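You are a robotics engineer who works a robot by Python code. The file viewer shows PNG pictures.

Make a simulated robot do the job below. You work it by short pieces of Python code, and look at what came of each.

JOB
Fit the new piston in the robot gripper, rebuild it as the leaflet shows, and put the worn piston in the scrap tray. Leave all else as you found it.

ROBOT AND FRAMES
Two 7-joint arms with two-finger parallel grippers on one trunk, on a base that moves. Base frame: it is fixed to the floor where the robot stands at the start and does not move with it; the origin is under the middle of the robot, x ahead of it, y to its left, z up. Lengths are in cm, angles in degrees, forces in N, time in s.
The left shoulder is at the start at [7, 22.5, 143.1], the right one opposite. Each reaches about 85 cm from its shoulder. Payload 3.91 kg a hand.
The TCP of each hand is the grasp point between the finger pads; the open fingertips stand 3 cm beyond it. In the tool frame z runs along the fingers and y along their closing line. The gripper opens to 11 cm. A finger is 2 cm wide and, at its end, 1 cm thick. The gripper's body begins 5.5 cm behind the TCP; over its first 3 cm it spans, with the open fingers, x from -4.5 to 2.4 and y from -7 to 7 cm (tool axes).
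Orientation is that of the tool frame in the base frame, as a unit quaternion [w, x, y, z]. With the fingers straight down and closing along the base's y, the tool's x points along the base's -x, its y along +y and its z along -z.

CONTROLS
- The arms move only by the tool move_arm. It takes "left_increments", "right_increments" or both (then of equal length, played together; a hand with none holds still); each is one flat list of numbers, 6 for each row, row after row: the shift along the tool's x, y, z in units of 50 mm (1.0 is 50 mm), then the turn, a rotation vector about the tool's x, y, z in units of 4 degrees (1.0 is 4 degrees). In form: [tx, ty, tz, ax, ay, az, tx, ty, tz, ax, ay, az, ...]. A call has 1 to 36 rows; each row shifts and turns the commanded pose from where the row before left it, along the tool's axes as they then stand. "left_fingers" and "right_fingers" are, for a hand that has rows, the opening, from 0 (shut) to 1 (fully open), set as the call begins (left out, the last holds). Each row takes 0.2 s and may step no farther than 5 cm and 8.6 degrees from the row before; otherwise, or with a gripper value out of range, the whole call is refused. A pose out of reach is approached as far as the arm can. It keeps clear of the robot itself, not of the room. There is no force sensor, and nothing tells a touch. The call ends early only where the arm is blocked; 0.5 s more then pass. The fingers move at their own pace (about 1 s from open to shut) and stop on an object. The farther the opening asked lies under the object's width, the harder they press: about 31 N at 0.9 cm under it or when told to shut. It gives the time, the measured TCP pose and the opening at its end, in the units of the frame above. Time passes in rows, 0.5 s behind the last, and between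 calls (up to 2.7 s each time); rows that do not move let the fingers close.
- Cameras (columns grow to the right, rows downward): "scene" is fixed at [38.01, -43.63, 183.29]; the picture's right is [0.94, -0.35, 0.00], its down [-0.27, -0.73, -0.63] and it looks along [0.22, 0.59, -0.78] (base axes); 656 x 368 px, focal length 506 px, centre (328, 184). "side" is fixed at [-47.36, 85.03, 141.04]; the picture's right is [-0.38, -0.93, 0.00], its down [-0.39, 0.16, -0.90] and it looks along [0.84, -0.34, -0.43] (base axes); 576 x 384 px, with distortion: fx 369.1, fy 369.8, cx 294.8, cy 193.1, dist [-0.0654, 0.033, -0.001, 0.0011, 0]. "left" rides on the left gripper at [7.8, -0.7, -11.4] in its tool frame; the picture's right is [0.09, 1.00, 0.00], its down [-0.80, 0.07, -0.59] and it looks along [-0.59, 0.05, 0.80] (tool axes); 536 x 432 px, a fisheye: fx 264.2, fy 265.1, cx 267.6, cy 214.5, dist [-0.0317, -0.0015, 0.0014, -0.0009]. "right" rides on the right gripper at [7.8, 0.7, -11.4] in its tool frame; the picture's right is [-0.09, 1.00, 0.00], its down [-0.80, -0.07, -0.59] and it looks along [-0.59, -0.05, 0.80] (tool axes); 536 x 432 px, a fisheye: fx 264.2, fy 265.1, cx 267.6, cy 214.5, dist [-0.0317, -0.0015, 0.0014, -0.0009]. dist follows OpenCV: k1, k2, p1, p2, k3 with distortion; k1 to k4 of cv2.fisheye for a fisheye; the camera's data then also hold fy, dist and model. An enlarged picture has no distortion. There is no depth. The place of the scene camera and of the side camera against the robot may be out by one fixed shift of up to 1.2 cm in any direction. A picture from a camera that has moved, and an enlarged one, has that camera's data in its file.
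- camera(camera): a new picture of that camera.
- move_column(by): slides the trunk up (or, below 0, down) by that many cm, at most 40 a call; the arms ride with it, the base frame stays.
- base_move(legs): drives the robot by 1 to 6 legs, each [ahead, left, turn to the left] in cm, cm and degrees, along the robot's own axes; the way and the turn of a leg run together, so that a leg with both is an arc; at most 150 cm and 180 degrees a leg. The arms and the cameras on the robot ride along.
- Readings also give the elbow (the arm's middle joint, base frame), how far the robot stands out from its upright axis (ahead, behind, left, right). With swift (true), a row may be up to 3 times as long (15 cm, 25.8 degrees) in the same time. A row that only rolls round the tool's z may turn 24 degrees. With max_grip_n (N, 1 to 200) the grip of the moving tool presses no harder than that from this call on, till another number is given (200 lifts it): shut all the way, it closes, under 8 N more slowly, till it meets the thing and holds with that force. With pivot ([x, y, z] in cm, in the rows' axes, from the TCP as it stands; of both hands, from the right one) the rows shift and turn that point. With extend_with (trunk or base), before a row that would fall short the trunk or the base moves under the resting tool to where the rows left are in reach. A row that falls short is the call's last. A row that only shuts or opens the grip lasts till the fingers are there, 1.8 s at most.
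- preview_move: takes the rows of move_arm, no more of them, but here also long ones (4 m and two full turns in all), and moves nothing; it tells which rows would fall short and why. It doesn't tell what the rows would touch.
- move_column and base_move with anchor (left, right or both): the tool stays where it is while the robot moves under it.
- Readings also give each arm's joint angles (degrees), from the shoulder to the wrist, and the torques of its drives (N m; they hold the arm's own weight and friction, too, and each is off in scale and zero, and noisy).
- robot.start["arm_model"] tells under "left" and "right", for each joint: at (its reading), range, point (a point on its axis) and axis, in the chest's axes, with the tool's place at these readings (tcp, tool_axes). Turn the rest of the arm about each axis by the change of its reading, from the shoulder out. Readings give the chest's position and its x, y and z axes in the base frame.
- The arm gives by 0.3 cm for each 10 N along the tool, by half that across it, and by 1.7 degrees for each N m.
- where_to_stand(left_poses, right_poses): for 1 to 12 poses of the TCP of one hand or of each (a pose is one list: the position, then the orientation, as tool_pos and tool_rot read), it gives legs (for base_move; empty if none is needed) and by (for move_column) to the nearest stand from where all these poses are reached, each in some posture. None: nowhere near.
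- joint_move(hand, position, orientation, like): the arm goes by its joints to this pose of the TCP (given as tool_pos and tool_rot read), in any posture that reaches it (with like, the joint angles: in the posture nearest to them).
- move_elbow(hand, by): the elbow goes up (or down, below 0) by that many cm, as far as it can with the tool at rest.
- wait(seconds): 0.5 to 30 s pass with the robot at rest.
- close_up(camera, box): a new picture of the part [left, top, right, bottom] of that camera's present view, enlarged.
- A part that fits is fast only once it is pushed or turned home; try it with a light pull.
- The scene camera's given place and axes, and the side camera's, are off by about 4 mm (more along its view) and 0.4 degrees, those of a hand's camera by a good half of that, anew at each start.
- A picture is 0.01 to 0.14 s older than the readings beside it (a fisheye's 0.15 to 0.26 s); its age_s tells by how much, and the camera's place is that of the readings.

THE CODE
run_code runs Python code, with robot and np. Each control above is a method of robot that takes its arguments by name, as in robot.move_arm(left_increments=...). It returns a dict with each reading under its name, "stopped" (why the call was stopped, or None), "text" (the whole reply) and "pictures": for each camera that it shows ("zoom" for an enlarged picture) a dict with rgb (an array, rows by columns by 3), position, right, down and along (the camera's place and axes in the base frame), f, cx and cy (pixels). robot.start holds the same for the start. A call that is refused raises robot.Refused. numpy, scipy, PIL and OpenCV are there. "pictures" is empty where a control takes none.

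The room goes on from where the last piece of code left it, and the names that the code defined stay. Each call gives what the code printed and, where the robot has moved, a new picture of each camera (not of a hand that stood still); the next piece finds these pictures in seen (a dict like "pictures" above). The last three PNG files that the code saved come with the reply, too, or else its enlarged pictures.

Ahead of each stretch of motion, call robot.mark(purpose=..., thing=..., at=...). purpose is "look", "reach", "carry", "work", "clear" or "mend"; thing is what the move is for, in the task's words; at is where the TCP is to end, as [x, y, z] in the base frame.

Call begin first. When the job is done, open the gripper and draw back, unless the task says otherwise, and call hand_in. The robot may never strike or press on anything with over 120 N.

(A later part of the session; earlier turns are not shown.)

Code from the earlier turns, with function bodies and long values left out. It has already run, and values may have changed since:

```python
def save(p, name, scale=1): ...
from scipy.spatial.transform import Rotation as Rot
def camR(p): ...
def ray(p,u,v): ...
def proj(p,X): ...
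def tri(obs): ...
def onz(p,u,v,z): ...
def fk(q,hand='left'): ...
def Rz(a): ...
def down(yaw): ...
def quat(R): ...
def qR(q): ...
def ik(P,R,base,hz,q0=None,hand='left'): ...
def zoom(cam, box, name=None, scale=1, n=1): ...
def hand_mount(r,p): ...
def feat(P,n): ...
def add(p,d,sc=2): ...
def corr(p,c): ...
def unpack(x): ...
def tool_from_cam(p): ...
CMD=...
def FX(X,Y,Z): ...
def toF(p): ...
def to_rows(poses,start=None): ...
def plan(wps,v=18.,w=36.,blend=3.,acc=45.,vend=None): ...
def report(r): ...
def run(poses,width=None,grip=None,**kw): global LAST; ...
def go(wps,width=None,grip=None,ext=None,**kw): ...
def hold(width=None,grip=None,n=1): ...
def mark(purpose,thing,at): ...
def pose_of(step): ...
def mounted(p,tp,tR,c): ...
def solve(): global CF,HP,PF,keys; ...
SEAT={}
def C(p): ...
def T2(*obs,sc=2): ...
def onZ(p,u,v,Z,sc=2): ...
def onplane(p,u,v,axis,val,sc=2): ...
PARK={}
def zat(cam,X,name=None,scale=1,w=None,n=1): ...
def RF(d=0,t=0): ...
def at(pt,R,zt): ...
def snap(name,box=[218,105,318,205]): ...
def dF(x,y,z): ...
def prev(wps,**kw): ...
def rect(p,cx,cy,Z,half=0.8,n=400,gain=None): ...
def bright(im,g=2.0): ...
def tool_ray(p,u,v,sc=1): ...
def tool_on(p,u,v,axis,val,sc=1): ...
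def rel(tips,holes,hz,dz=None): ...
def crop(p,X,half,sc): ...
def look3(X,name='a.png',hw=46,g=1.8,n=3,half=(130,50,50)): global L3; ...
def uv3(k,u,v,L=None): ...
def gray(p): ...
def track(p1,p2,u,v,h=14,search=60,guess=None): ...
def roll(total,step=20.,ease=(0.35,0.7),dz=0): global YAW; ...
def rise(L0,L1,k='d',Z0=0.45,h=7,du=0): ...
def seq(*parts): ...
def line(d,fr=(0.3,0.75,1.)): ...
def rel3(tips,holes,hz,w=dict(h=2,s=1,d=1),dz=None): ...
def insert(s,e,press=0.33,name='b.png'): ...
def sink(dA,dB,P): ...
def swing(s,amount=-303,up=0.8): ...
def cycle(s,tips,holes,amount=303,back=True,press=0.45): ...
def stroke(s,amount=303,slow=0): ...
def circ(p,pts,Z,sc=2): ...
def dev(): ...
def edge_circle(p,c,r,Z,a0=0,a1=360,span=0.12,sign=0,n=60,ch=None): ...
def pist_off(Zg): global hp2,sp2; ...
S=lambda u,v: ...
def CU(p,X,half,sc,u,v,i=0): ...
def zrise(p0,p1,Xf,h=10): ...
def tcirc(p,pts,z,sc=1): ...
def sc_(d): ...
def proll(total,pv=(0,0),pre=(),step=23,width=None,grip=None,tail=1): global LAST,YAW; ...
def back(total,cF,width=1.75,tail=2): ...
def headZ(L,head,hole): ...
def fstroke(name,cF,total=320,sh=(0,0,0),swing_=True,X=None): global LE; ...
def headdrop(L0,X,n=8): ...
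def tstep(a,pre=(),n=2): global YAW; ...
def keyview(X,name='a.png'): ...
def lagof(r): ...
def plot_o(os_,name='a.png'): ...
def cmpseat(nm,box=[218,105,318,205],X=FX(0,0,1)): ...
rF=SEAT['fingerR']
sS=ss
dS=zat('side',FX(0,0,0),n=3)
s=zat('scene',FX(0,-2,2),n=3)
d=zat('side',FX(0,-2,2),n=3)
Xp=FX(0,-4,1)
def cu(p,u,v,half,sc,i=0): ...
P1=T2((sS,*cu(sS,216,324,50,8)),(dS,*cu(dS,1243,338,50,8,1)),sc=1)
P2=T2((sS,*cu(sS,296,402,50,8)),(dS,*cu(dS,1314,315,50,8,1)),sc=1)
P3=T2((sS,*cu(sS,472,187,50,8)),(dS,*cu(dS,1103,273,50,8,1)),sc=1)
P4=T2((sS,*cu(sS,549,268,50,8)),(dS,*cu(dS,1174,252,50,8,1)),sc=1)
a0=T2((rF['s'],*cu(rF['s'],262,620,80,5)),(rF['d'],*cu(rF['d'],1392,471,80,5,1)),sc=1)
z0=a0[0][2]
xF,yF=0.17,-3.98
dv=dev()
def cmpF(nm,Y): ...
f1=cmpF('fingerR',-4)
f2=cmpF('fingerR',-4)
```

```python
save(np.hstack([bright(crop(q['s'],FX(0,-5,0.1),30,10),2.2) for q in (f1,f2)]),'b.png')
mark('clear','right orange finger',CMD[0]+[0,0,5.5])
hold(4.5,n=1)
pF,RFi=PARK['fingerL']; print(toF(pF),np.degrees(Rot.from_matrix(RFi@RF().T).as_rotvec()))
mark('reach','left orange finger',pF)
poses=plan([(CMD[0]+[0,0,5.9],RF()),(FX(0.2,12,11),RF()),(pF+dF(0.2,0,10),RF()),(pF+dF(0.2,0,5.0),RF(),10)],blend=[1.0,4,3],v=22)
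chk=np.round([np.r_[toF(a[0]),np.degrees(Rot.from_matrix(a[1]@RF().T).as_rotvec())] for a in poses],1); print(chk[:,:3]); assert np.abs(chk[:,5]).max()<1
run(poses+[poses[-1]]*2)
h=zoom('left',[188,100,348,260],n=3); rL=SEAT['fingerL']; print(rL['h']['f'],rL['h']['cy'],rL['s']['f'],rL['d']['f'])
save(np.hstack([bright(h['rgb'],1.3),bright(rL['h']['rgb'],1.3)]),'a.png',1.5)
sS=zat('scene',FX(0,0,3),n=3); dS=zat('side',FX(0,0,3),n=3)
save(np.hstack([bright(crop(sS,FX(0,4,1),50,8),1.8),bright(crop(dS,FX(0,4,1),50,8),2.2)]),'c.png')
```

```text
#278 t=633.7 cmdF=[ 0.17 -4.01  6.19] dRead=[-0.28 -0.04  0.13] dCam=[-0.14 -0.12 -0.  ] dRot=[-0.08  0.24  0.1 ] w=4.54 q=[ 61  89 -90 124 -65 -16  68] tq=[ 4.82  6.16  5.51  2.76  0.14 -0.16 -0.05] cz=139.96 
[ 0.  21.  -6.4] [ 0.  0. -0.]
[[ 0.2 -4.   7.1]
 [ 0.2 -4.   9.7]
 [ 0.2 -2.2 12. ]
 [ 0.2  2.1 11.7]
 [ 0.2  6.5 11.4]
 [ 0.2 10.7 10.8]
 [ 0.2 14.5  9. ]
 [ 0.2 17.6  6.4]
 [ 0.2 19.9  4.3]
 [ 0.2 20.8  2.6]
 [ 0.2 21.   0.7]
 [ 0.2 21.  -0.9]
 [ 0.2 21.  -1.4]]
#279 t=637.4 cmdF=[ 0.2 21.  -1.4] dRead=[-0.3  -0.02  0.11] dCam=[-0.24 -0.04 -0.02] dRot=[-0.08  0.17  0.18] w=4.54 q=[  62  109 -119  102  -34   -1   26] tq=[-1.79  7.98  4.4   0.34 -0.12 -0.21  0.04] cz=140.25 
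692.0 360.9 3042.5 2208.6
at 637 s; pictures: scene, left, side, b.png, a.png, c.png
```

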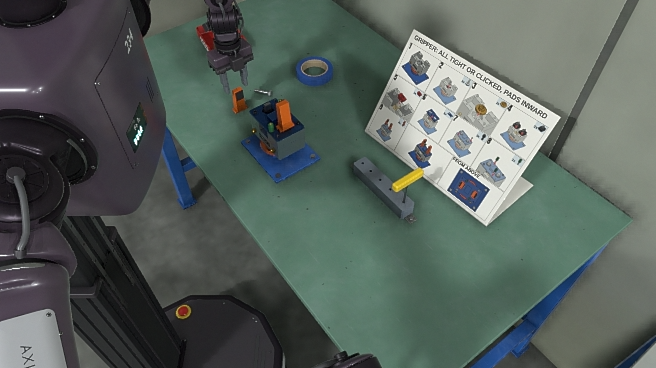

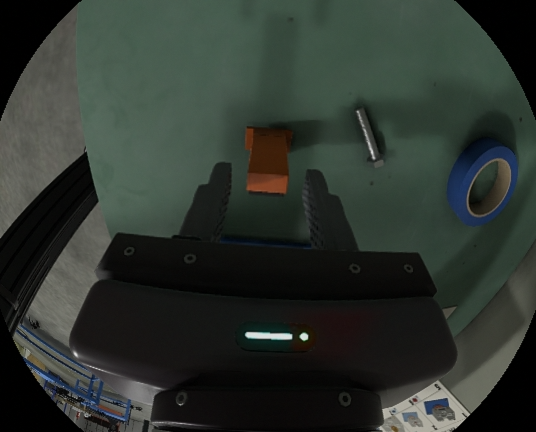

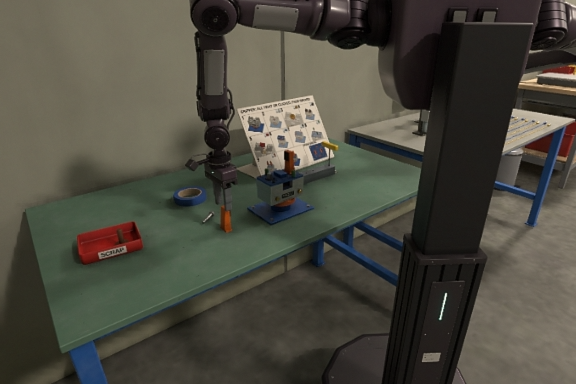

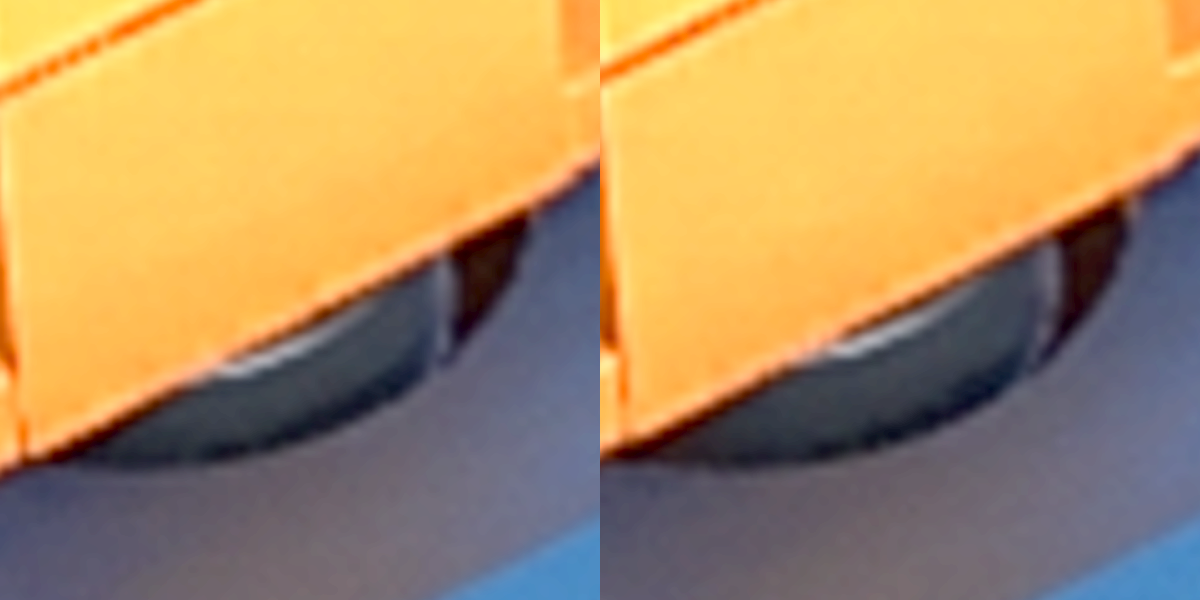

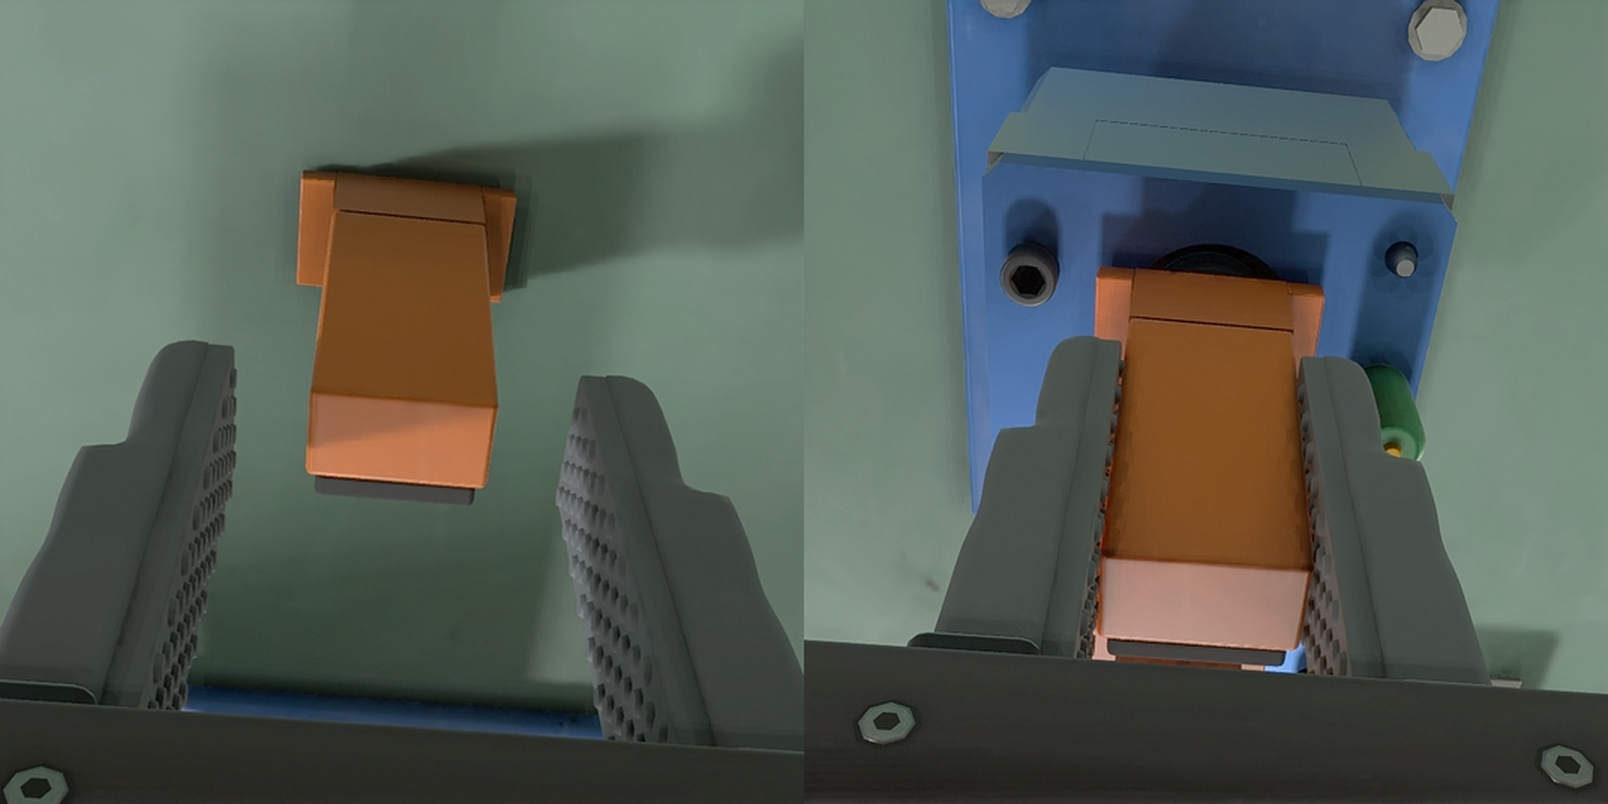

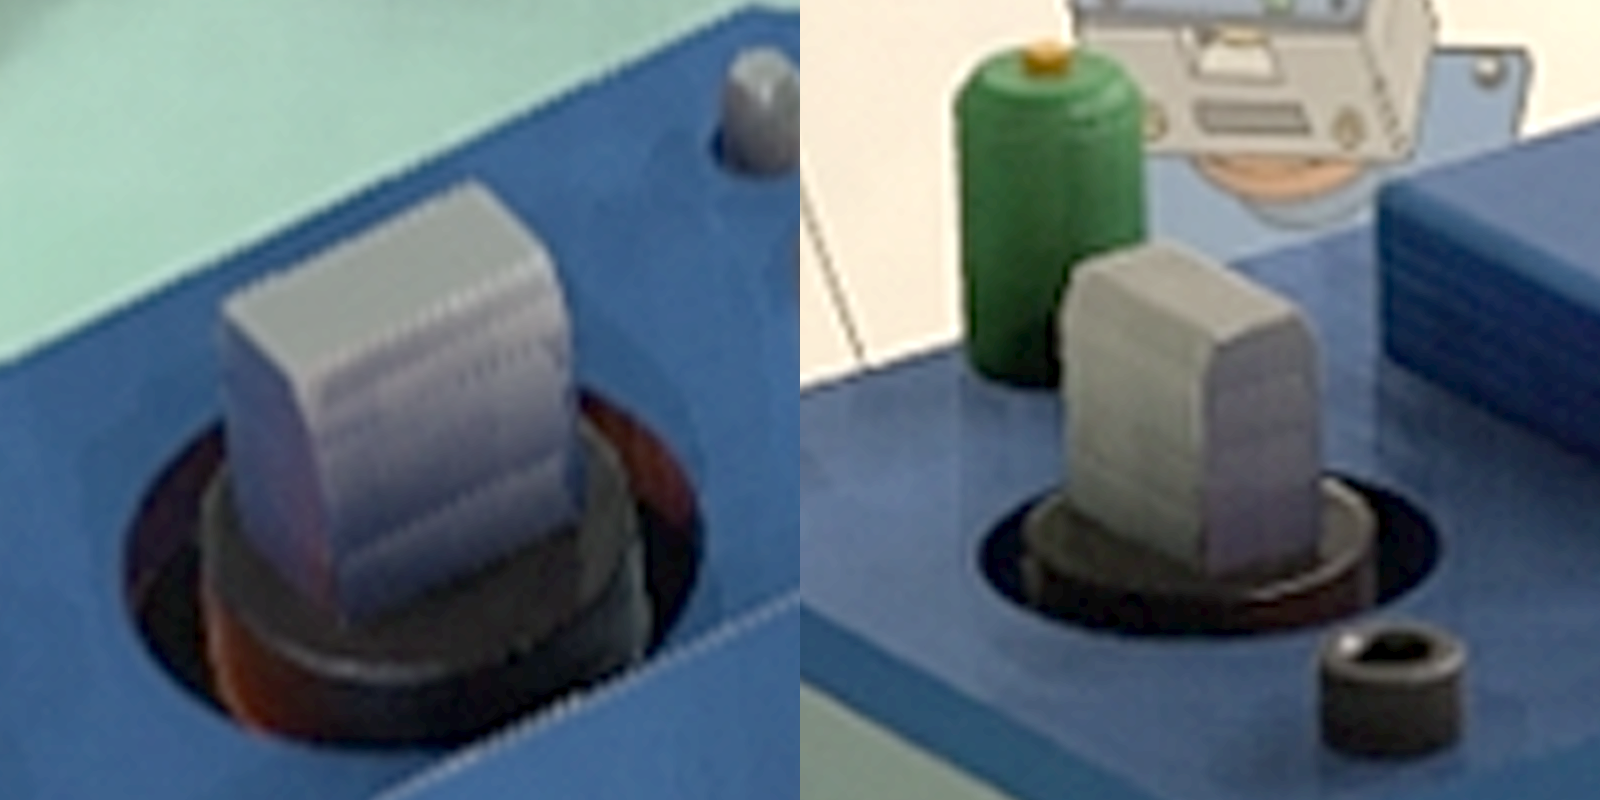

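```python
import inspect
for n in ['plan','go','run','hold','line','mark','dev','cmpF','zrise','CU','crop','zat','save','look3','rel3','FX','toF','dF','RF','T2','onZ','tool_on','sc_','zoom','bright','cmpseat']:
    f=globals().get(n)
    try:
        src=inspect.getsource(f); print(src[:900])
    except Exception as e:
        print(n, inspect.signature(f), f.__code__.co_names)
print(toF(CMD[0]) if not isinstance(CMD,dict) else {a:toF(b[0]) for a,b in CMD.items()})
print(type(CMD), toF(pF))
```

```text
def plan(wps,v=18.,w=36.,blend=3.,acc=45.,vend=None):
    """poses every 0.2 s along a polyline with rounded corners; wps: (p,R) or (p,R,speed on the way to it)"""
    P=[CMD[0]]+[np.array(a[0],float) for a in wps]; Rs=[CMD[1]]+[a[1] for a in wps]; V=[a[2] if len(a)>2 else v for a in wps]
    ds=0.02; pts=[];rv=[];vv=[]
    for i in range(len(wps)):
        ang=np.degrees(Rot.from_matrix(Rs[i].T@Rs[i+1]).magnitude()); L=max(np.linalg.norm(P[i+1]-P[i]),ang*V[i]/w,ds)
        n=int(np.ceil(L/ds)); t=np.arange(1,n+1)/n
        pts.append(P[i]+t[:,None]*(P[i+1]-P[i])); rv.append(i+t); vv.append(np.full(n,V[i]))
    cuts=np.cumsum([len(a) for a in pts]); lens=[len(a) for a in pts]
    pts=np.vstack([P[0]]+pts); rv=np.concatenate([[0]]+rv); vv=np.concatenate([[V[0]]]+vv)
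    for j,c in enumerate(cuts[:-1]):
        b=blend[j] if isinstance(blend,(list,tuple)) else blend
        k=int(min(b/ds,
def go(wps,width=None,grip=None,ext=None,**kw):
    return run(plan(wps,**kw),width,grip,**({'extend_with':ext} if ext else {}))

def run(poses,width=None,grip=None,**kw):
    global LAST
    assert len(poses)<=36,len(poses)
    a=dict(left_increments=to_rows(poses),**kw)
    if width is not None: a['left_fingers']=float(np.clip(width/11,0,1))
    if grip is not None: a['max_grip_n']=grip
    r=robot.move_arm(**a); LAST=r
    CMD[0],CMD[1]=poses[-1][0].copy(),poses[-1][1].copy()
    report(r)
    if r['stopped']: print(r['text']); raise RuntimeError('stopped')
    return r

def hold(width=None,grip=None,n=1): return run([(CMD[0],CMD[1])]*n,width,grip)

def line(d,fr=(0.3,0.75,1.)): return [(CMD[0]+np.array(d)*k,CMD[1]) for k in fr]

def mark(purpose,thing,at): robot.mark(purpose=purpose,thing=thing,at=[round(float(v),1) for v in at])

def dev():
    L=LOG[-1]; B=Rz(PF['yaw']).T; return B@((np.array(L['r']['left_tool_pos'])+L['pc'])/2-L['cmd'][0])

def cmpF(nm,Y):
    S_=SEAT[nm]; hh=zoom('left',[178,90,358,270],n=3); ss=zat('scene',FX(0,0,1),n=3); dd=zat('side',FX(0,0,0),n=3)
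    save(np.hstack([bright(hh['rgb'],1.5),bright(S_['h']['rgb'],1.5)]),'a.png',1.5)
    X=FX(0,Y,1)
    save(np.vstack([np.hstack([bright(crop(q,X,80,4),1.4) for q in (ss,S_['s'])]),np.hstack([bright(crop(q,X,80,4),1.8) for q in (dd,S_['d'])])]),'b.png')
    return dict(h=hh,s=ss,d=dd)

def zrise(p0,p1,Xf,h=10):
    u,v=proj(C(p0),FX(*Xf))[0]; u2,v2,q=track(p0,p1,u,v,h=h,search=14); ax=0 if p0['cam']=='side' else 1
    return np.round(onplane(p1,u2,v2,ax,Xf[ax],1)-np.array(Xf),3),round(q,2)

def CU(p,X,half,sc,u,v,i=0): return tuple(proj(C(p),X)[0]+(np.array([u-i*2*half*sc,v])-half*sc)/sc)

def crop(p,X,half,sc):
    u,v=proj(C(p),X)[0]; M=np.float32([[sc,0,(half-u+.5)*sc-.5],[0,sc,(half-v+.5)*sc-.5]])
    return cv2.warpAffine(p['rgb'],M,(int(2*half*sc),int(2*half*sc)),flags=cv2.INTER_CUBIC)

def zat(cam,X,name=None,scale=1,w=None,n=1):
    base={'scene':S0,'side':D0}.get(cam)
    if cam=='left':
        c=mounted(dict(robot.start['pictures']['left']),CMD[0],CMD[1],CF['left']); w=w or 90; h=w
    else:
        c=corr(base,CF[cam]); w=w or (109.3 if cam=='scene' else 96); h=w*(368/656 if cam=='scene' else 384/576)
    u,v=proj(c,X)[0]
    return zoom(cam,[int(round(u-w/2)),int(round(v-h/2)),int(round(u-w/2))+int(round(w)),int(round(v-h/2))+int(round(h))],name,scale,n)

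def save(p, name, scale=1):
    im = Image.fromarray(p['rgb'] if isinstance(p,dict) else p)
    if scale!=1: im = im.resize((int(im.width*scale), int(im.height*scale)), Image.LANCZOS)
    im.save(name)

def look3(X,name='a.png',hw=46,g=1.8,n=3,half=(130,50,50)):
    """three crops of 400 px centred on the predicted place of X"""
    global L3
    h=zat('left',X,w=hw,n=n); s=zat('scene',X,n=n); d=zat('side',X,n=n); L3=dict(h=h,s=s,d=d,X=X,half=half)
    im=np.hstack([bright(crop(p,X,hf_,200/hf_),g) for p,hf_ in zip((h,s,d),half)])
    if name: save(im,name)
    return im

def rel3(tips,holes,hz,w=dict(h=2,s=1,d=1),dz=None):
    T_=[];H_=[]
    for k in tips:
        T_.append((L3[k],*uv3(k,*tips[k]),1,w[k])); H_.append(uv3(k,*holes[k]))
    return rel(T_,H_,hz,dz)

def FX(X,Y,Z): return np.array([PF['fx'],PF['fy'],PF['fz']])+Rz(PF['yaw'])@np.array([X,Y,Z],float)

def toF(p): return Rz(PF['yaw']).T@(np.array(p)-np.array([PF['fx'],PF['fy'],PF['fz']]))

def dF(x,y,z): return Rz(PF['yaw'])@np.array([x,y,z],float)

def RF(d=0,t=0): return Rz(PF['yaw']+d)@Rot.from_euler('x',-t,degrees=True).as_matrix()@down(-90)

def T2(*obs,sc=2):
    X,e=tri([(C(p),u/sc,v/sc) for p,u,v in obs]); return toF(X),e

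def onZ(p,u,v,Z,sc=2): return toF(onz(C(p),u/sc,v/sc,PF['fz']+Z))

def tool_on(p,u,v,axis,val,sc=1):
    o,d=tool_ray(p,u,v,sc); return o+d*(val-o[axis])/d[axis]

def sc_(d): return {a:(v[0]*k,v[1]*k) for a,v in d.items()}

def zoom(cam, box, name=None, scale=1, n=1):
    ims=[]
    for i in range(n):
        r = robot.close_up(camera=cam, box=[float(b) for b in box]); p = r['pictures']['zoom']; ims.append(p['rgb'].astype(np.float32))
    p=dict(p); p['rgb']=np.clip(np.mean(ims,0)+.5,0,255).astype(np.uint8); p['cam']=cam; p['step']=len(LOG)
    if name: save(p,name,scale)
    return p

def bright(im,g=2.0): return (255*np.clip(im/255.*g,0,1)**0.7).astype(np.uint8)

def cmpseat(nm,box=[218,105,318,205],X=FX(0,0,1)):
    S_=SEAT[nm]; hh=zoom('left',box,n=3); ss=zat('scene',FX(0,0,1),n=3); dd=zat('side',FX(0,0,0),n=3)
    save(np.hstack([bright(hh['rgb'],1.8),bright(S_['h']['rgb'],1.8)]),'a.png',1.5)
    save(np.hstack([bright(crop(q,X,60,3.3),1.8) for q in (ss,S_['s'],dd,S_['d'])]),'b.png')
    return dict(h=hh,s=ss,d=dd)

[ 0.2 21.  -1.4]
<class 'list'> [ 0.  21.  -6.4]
at 637 s; pictures: none, as the robot has not moved
```

```python
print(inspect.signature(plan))
tg=FX(0.2,21,-6.4)
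mark('reach','left orange finger',tg)
ps=plan([(tg,RF(0))],v=9.)
run(ps+[ps[-1]]*2)
print(dev())
h=zoom('left',[178,110,358,290],n=3); save(bright(h['rgb'],1.5),'a.png',1.5)
```

```text
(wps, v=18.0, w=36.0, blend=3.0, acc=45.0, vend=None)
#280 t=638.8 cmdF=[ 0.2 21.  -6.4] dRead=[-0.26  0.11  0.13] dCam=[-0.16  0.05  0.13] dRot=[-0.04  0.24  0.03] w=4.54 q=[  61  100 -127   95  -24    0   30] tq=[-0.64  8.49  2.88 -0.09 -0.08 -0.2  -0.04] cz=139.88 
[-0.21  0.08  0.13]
at 639 s; pictures: scene, left, side, a.png
```

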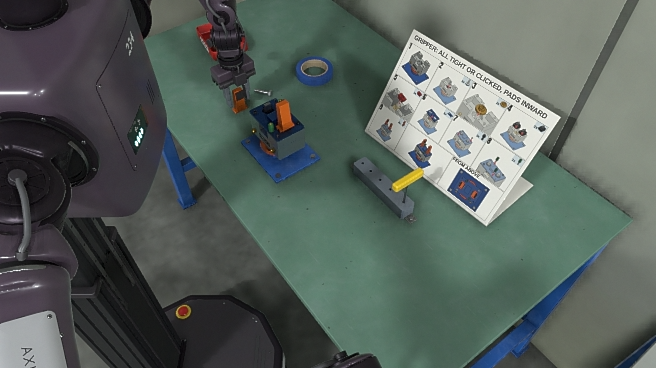

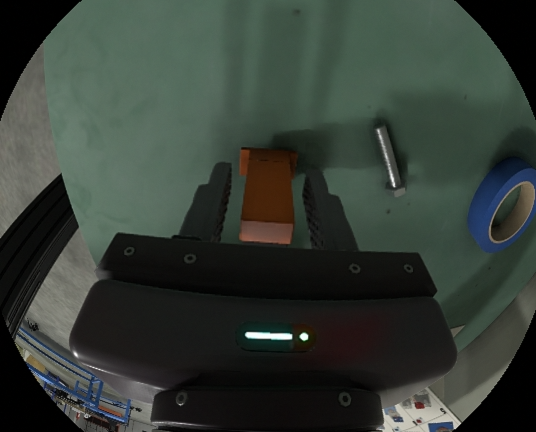

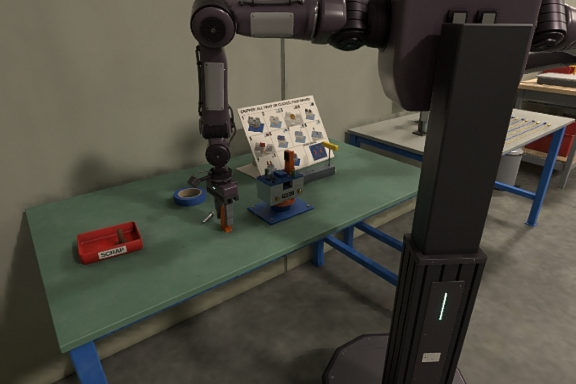

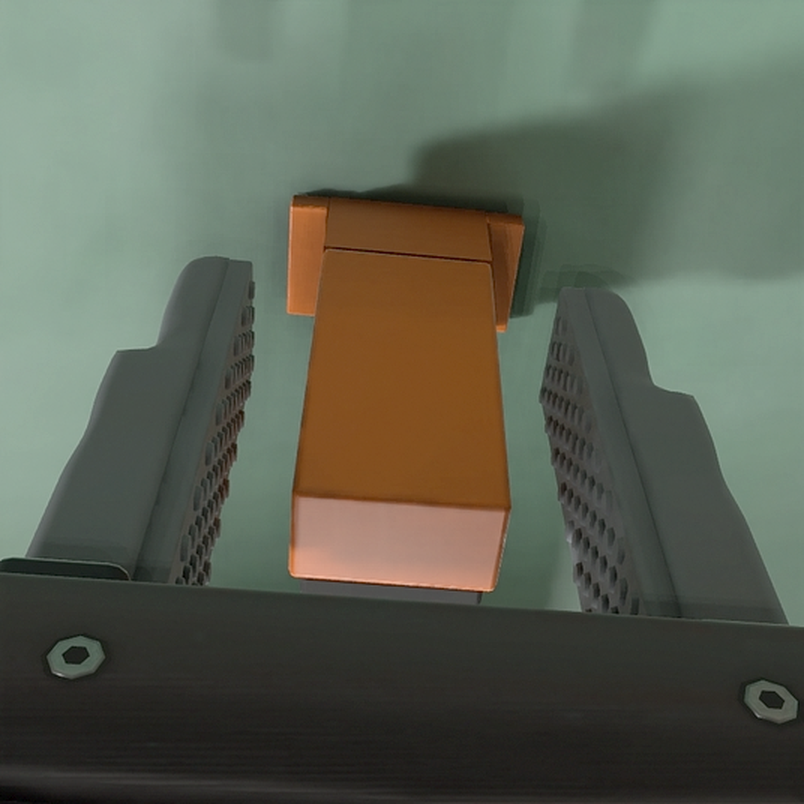

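```python
mark('reach','left orange finger',CMD[0])
hold(0,n=2)
print(dev())
hh=zoom('left',[178,90,358,270],n=3)
save(np.hstack([bright(hh['rgb'],1.5),bright(SEAT['fingerL']['h']['rgb'],1.5)]),'a.png',1.5)
```

```text
#281 t=640.0 cmdF=[ 0.2 21.  -6.4] dRead=[-0.28 -0.14  0.2 ] dCam=[-0.23 -0.25  0.13] dRot=[ 0.25 -0.16  0.11] w=2.63 q=[  61  100 -127   95  -24    0   30] tq=[ 0.27  7.98  2.96 -0.39 -0.08  0.01  0.07] cz=139.88 
[-0.25 -0.2   0.16]
at 640 s; pictures: scene, left, side, a.png
```

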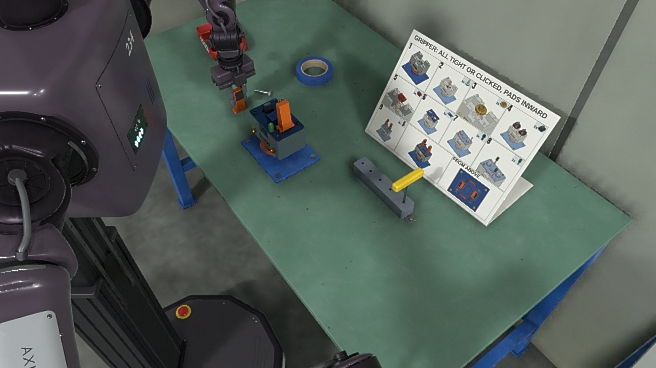

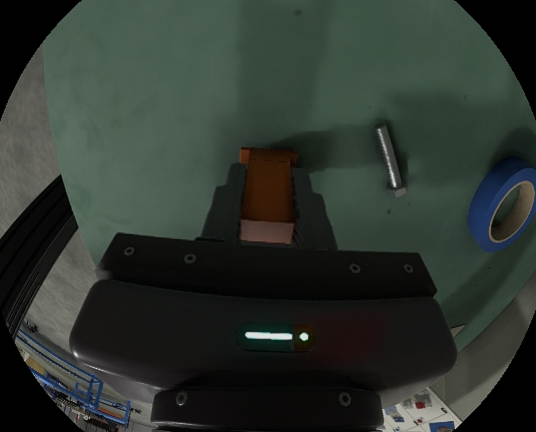

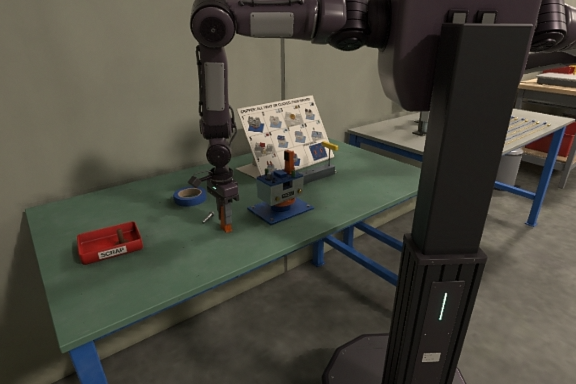

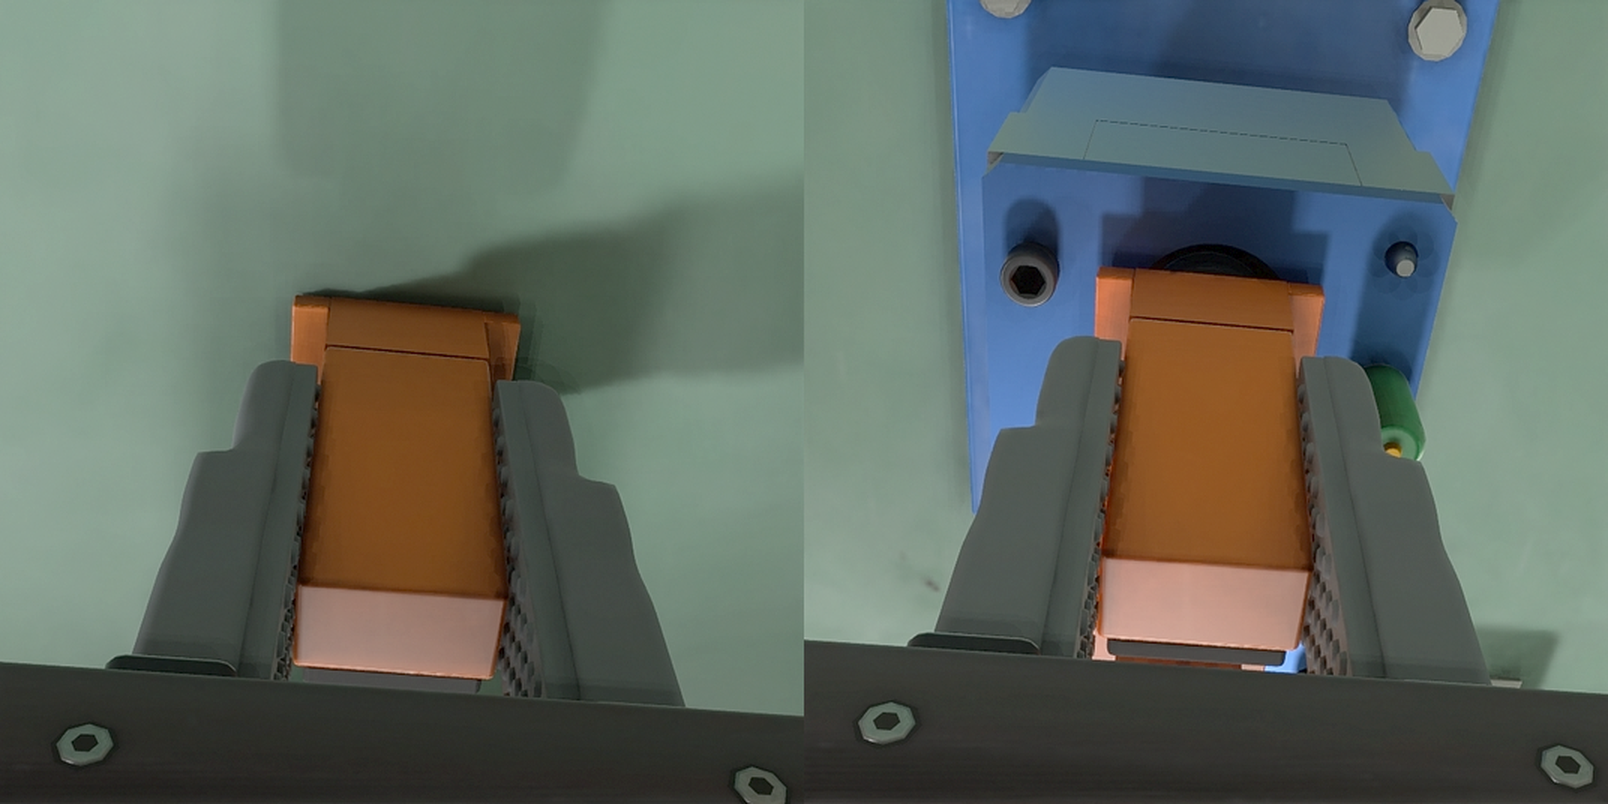

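```python
tg=FX(0.17,4.0,8.05); R=RF(0)
mark('carry','left orange finger',tg)
ps=plan([(CMD[0]+[0,0,3],R,12.),(FX(0.2,20.0,10.6),R),(tg+[0,0,2.5],R),(tg,R,6.)],v=20.,blend=[1.5,4,1.8])
for p,_ in ps: print(np.round(toF(p),1),end=' ')
run(ps+[ps[-1]]*2)
print(dev())
im=look3(FX(0,4,1.3),'a.png',hw=90,half=(130,50,50))
hh=zoom('left',[178,90,358,270],n=3); save(bright(hh['rgb'],1.5),'b.png',1.5)
sN=zat('scene',FX(0,0,1),n=4); dN=zat('side',FX(0,0,0),n=4)
save(np.hstack([bright(crop(sN,FX(0,4,1),50,8),1.6),bright(crop(dN,FX(0,4,1),50,8),2.0)]),'c.png')
```

```text
[ 0.2 21.  -5.6] [ 0.2 21.  -3.5] [ 0.2 20.8 -0.5] [ 0.2 20.5  3.2] [ 0.2 20.3  7. ] [ 0.2 19.   9.7] [ 0.2 16.1 10.6] [ 0.2 12.4 10.6] [ 0.2  8.8 10.6] [ 0.2  6.  10.6] [ 0.2  4.4 10.3] [0.2 4.  9.6] [0.2 4.  8.5] [0.2 4.  8. ] #282 t=643.3 cmdF=[0.17 4.   8.05] dRead=[-0.39 -0.02  0.28] dCam=[-0.14 -0.08  0.23] dRot=[ 0.18 -0.16  0.08] w=2.63 q=[ 60 105 -91 127 -60 -12  55] tq=[ 1.72  7.07  5.45  1.87  0.   -0.12 -0.04] cz=140.07 
[-0.26 -0.05  0.25]
at 643 s; pictures: scene, left, side, a.png, b.png, c.png
```

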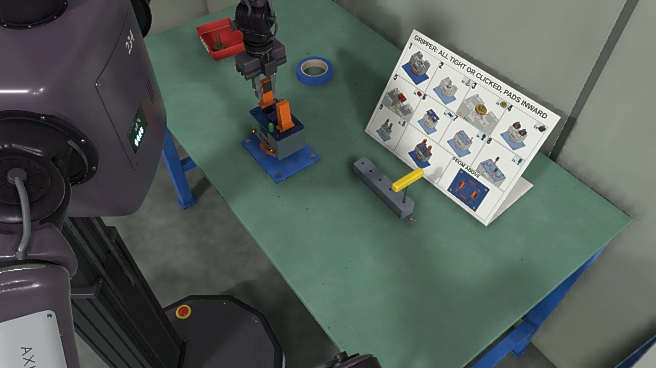

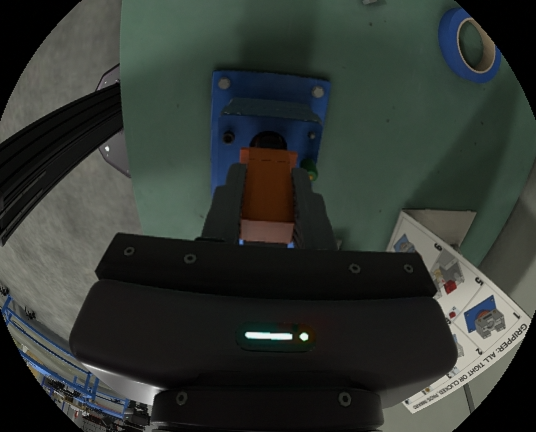

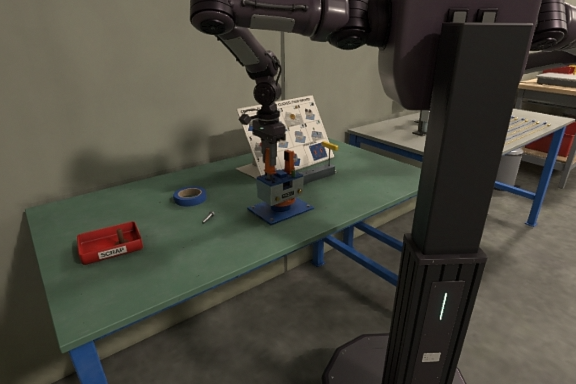

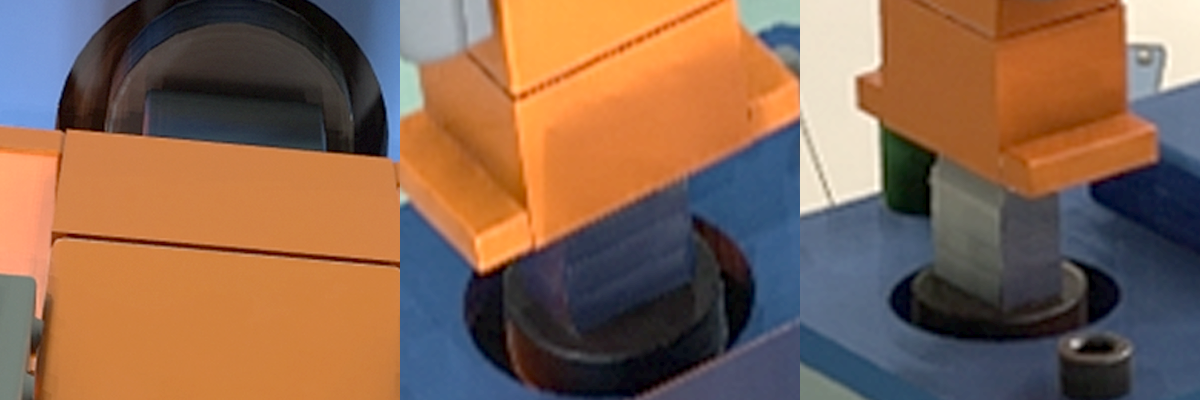

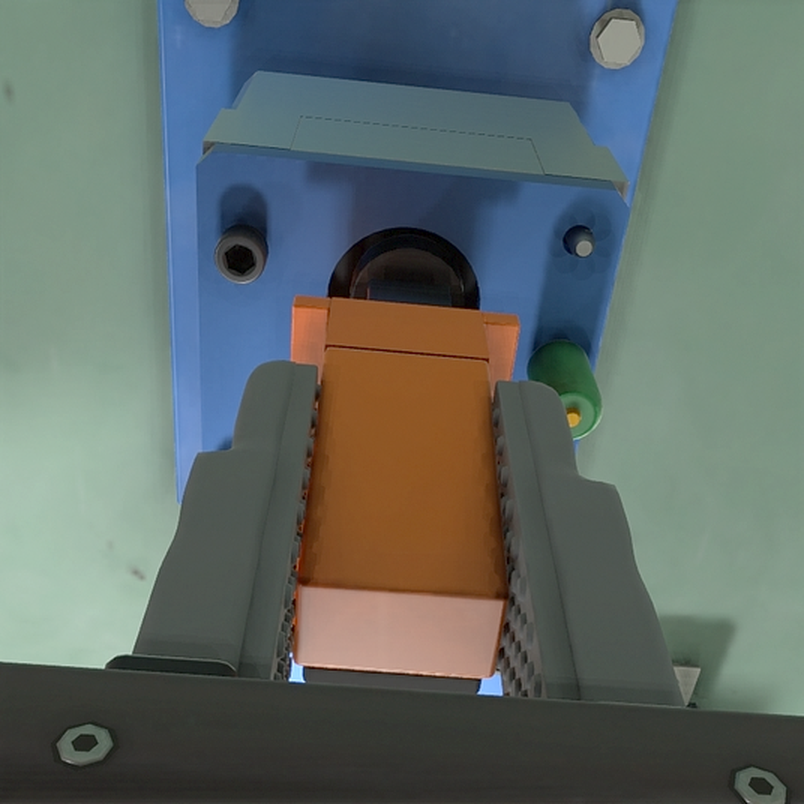

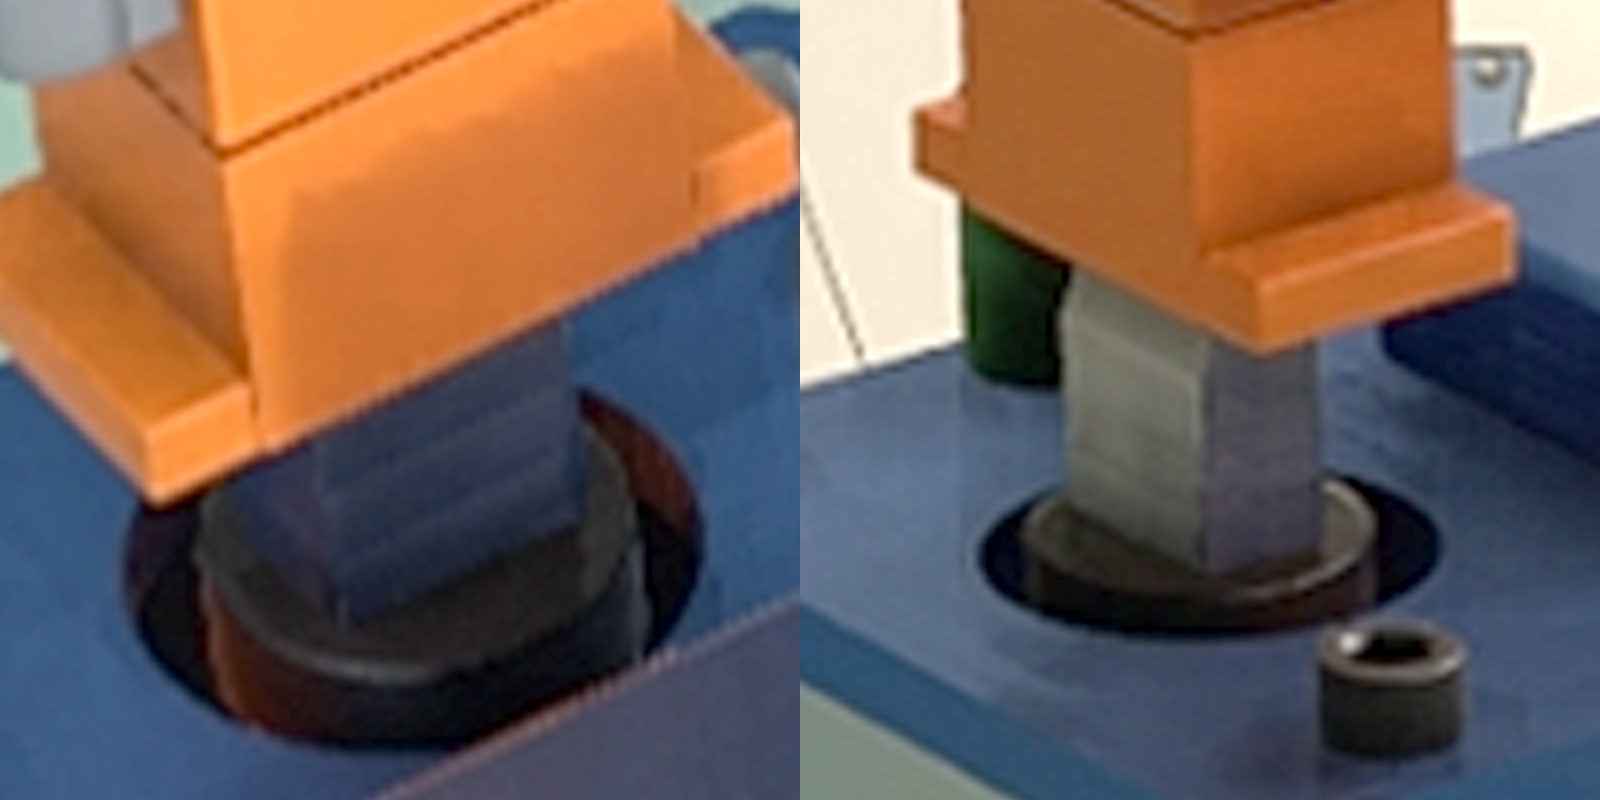

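```python
from scipy.optimize import least_squares
Xc=FX(0,4,1)
obs=[(sN,0,(158,500),(-2,-1.04,0)),(sN,0,(150,428),(-2,-1.04,.4)),(sN,0,(790,125),(2,-1.04,.4)),(sN,0,(795,188),(2,-1.04,0)),
     (dN,1,(1262,352),(-2,1.04,0)),(dN,1,(1515,275),(-2,-1.04,0)),(dN,1,(918,168),(2,1.04,0)),(dN,1,(915,105),(2,1.04,.4)),(dN,1,(1262,288),(-2,1.04,.4)),(dN,1,(1512,208),(-2,-1.04,.4))]
def fitbox(obs):
    def f(a):
        r=[]
        for p,i,uv,X in obs:
            q=np.array(a[:3])+Rz(a[3])@np.array(X,float)
            r+=list(proj(C(p),FX(*q))[0]-np.array(CU(p,Xc,50,8,*uv,i)))
        return r
    s=least_squares(f,[0,4,2,0]); return np.round(s.x,2),np.round(np.abs(s.fun).mean(),2)
print('foot',fitbox(obs))
obsP=[(sS,0,(222,305),None),(sS,0,(305,385),None),(sS,0,(548,258),None),(sS,0,(470,182),None)]
cs=np.mean([CU(sS,Xc,50,8,*o[2],0) for o in obsP],0); cd=np.mean([CU(dS,Xc,50,8,*uv,1) for uv in [(1218,342),(1297,310),(1155,243),(1080,266)]],0)
print('post top',T2((sS,*cs),(dS,*cd),sc=1))
# post base corners now
print('base scene',[np.round(onZ(sN,*CU(sN,Xc,50,8,*uv,0),0.15,sc=1),2) for uv in [(338,622),(582,520)]])
print('base side',[np.round(onZ(dN,*CU(dN,Xc,50,8,*uv,1),0.15,sc=1),2) for uv in [(1207,572),(1320,540),(1070,508)]])
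save(np.vstack([np.hstack([bright(crop(sN,Xc,50,5),1.6),bright(crop(dN,Xc,50,5),2.0)]),np.hstack([bright(crop(sS,Xc,50,5),1.6),bright(crop(dS,Xc,50,5),2.0)]),np.hstack([bright(crop(SEAT['fingerL']['s'],Xc,50,5),1.6),bright(crop(SEAT['fingerL']['d'],Xc,50,5),2.0)])]),'c.png')
```

```text
foot (array([-0.09,  3.9 ,  2.31, -0.14]), np.float64(0.58))
post top (array([0.04, 4.04, 1.78]), [0.0, 0.0])
base scene [array([-0.74,  3.58,  0.15]), array([0.71, 3.46, 0.15])]
base side [array([-0.75,  4.51,  0.15]), array([-0.78,  3.61,  0.15]), array([0.7 , 4.59, 0.15])]
at 643 s; pictures: c.png
```

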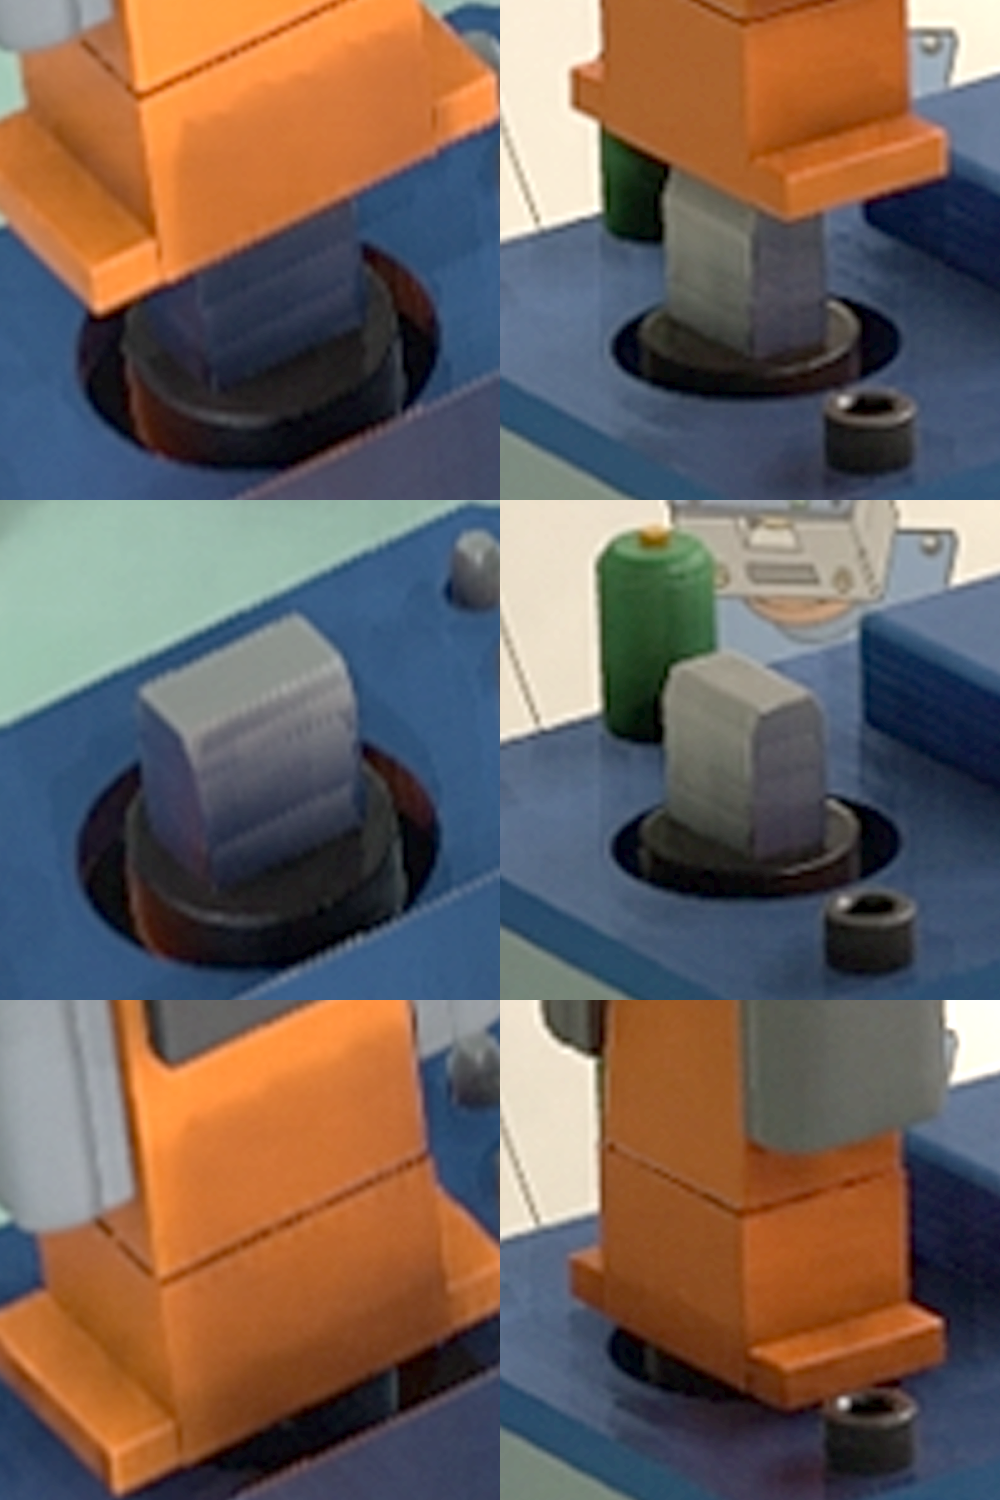

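```python
S_=SEAT['fingerL']
m=1.6
obs0=[(S_['s'],0,(113*m,492*m),(-2,-1.04,0)),(S_['s'],0,(108*m,450*m),(-2,-1.04,.4)),
      (S_['d'],1,(783*m,408*m),(-2,1.04,0)),(S_['d'],1,(783*m,368*m),(-2,1.04,.4)),(S_['d'],1,(944*m,362*m),(-2,-1.04,0)),(S_['d'],1,(942*m,320*m),(-2,-1.04,.4)),(S_['d'],1,(572*m,295*m),(2,1.04,0)),(S_['d'],1,(570*m,255*m),(2,1.04,.4))]
print('seated',fitbox(obs0))
print('now same pts',fitbox([o for j,o in enumerate(obs) if j not in (2,3)]))
```

```text
seated (array([-0.09,  4.01,  0.18, -0.67]), np.float64(0.42))
now same pts (array([-0.06,  3.88,  2.3 , -0.54]), np.float64(0.53))
at 643 s; pictures: none, as the robot has not moved
```

```python
tg=FX(0.2,4.1,6.85); R=RF(0)
mark('carry','left orange finger',tg)
run([(FX(0.2,4.1,7.8),R),(FX(0.2,4.1,7.45),R),(FX(0.2,4.1,7.1),R),(tg,R),(tg,R)])
print(dev())
c1=cmpF('fingerL',4)
```

```text
#283 t=644.4 cmdF=[0.2  4.1  6.85] dRead=[-0.18 -0.05 -0.02] dCam=[-0.18  0.02  0.21] dRot=[ 0.25 -0.11  0.2 ] w=2.63 q=[ 58 104 -93 125 -58 -13  54] tq=[ 1.69  7.11  5.73  2.02  0.02 -0.17 -0.06] cz=140.07 
[-0.18 -0.02  0.09]
at 644 s; pictures: scene, left, side, a.png, b.png
```

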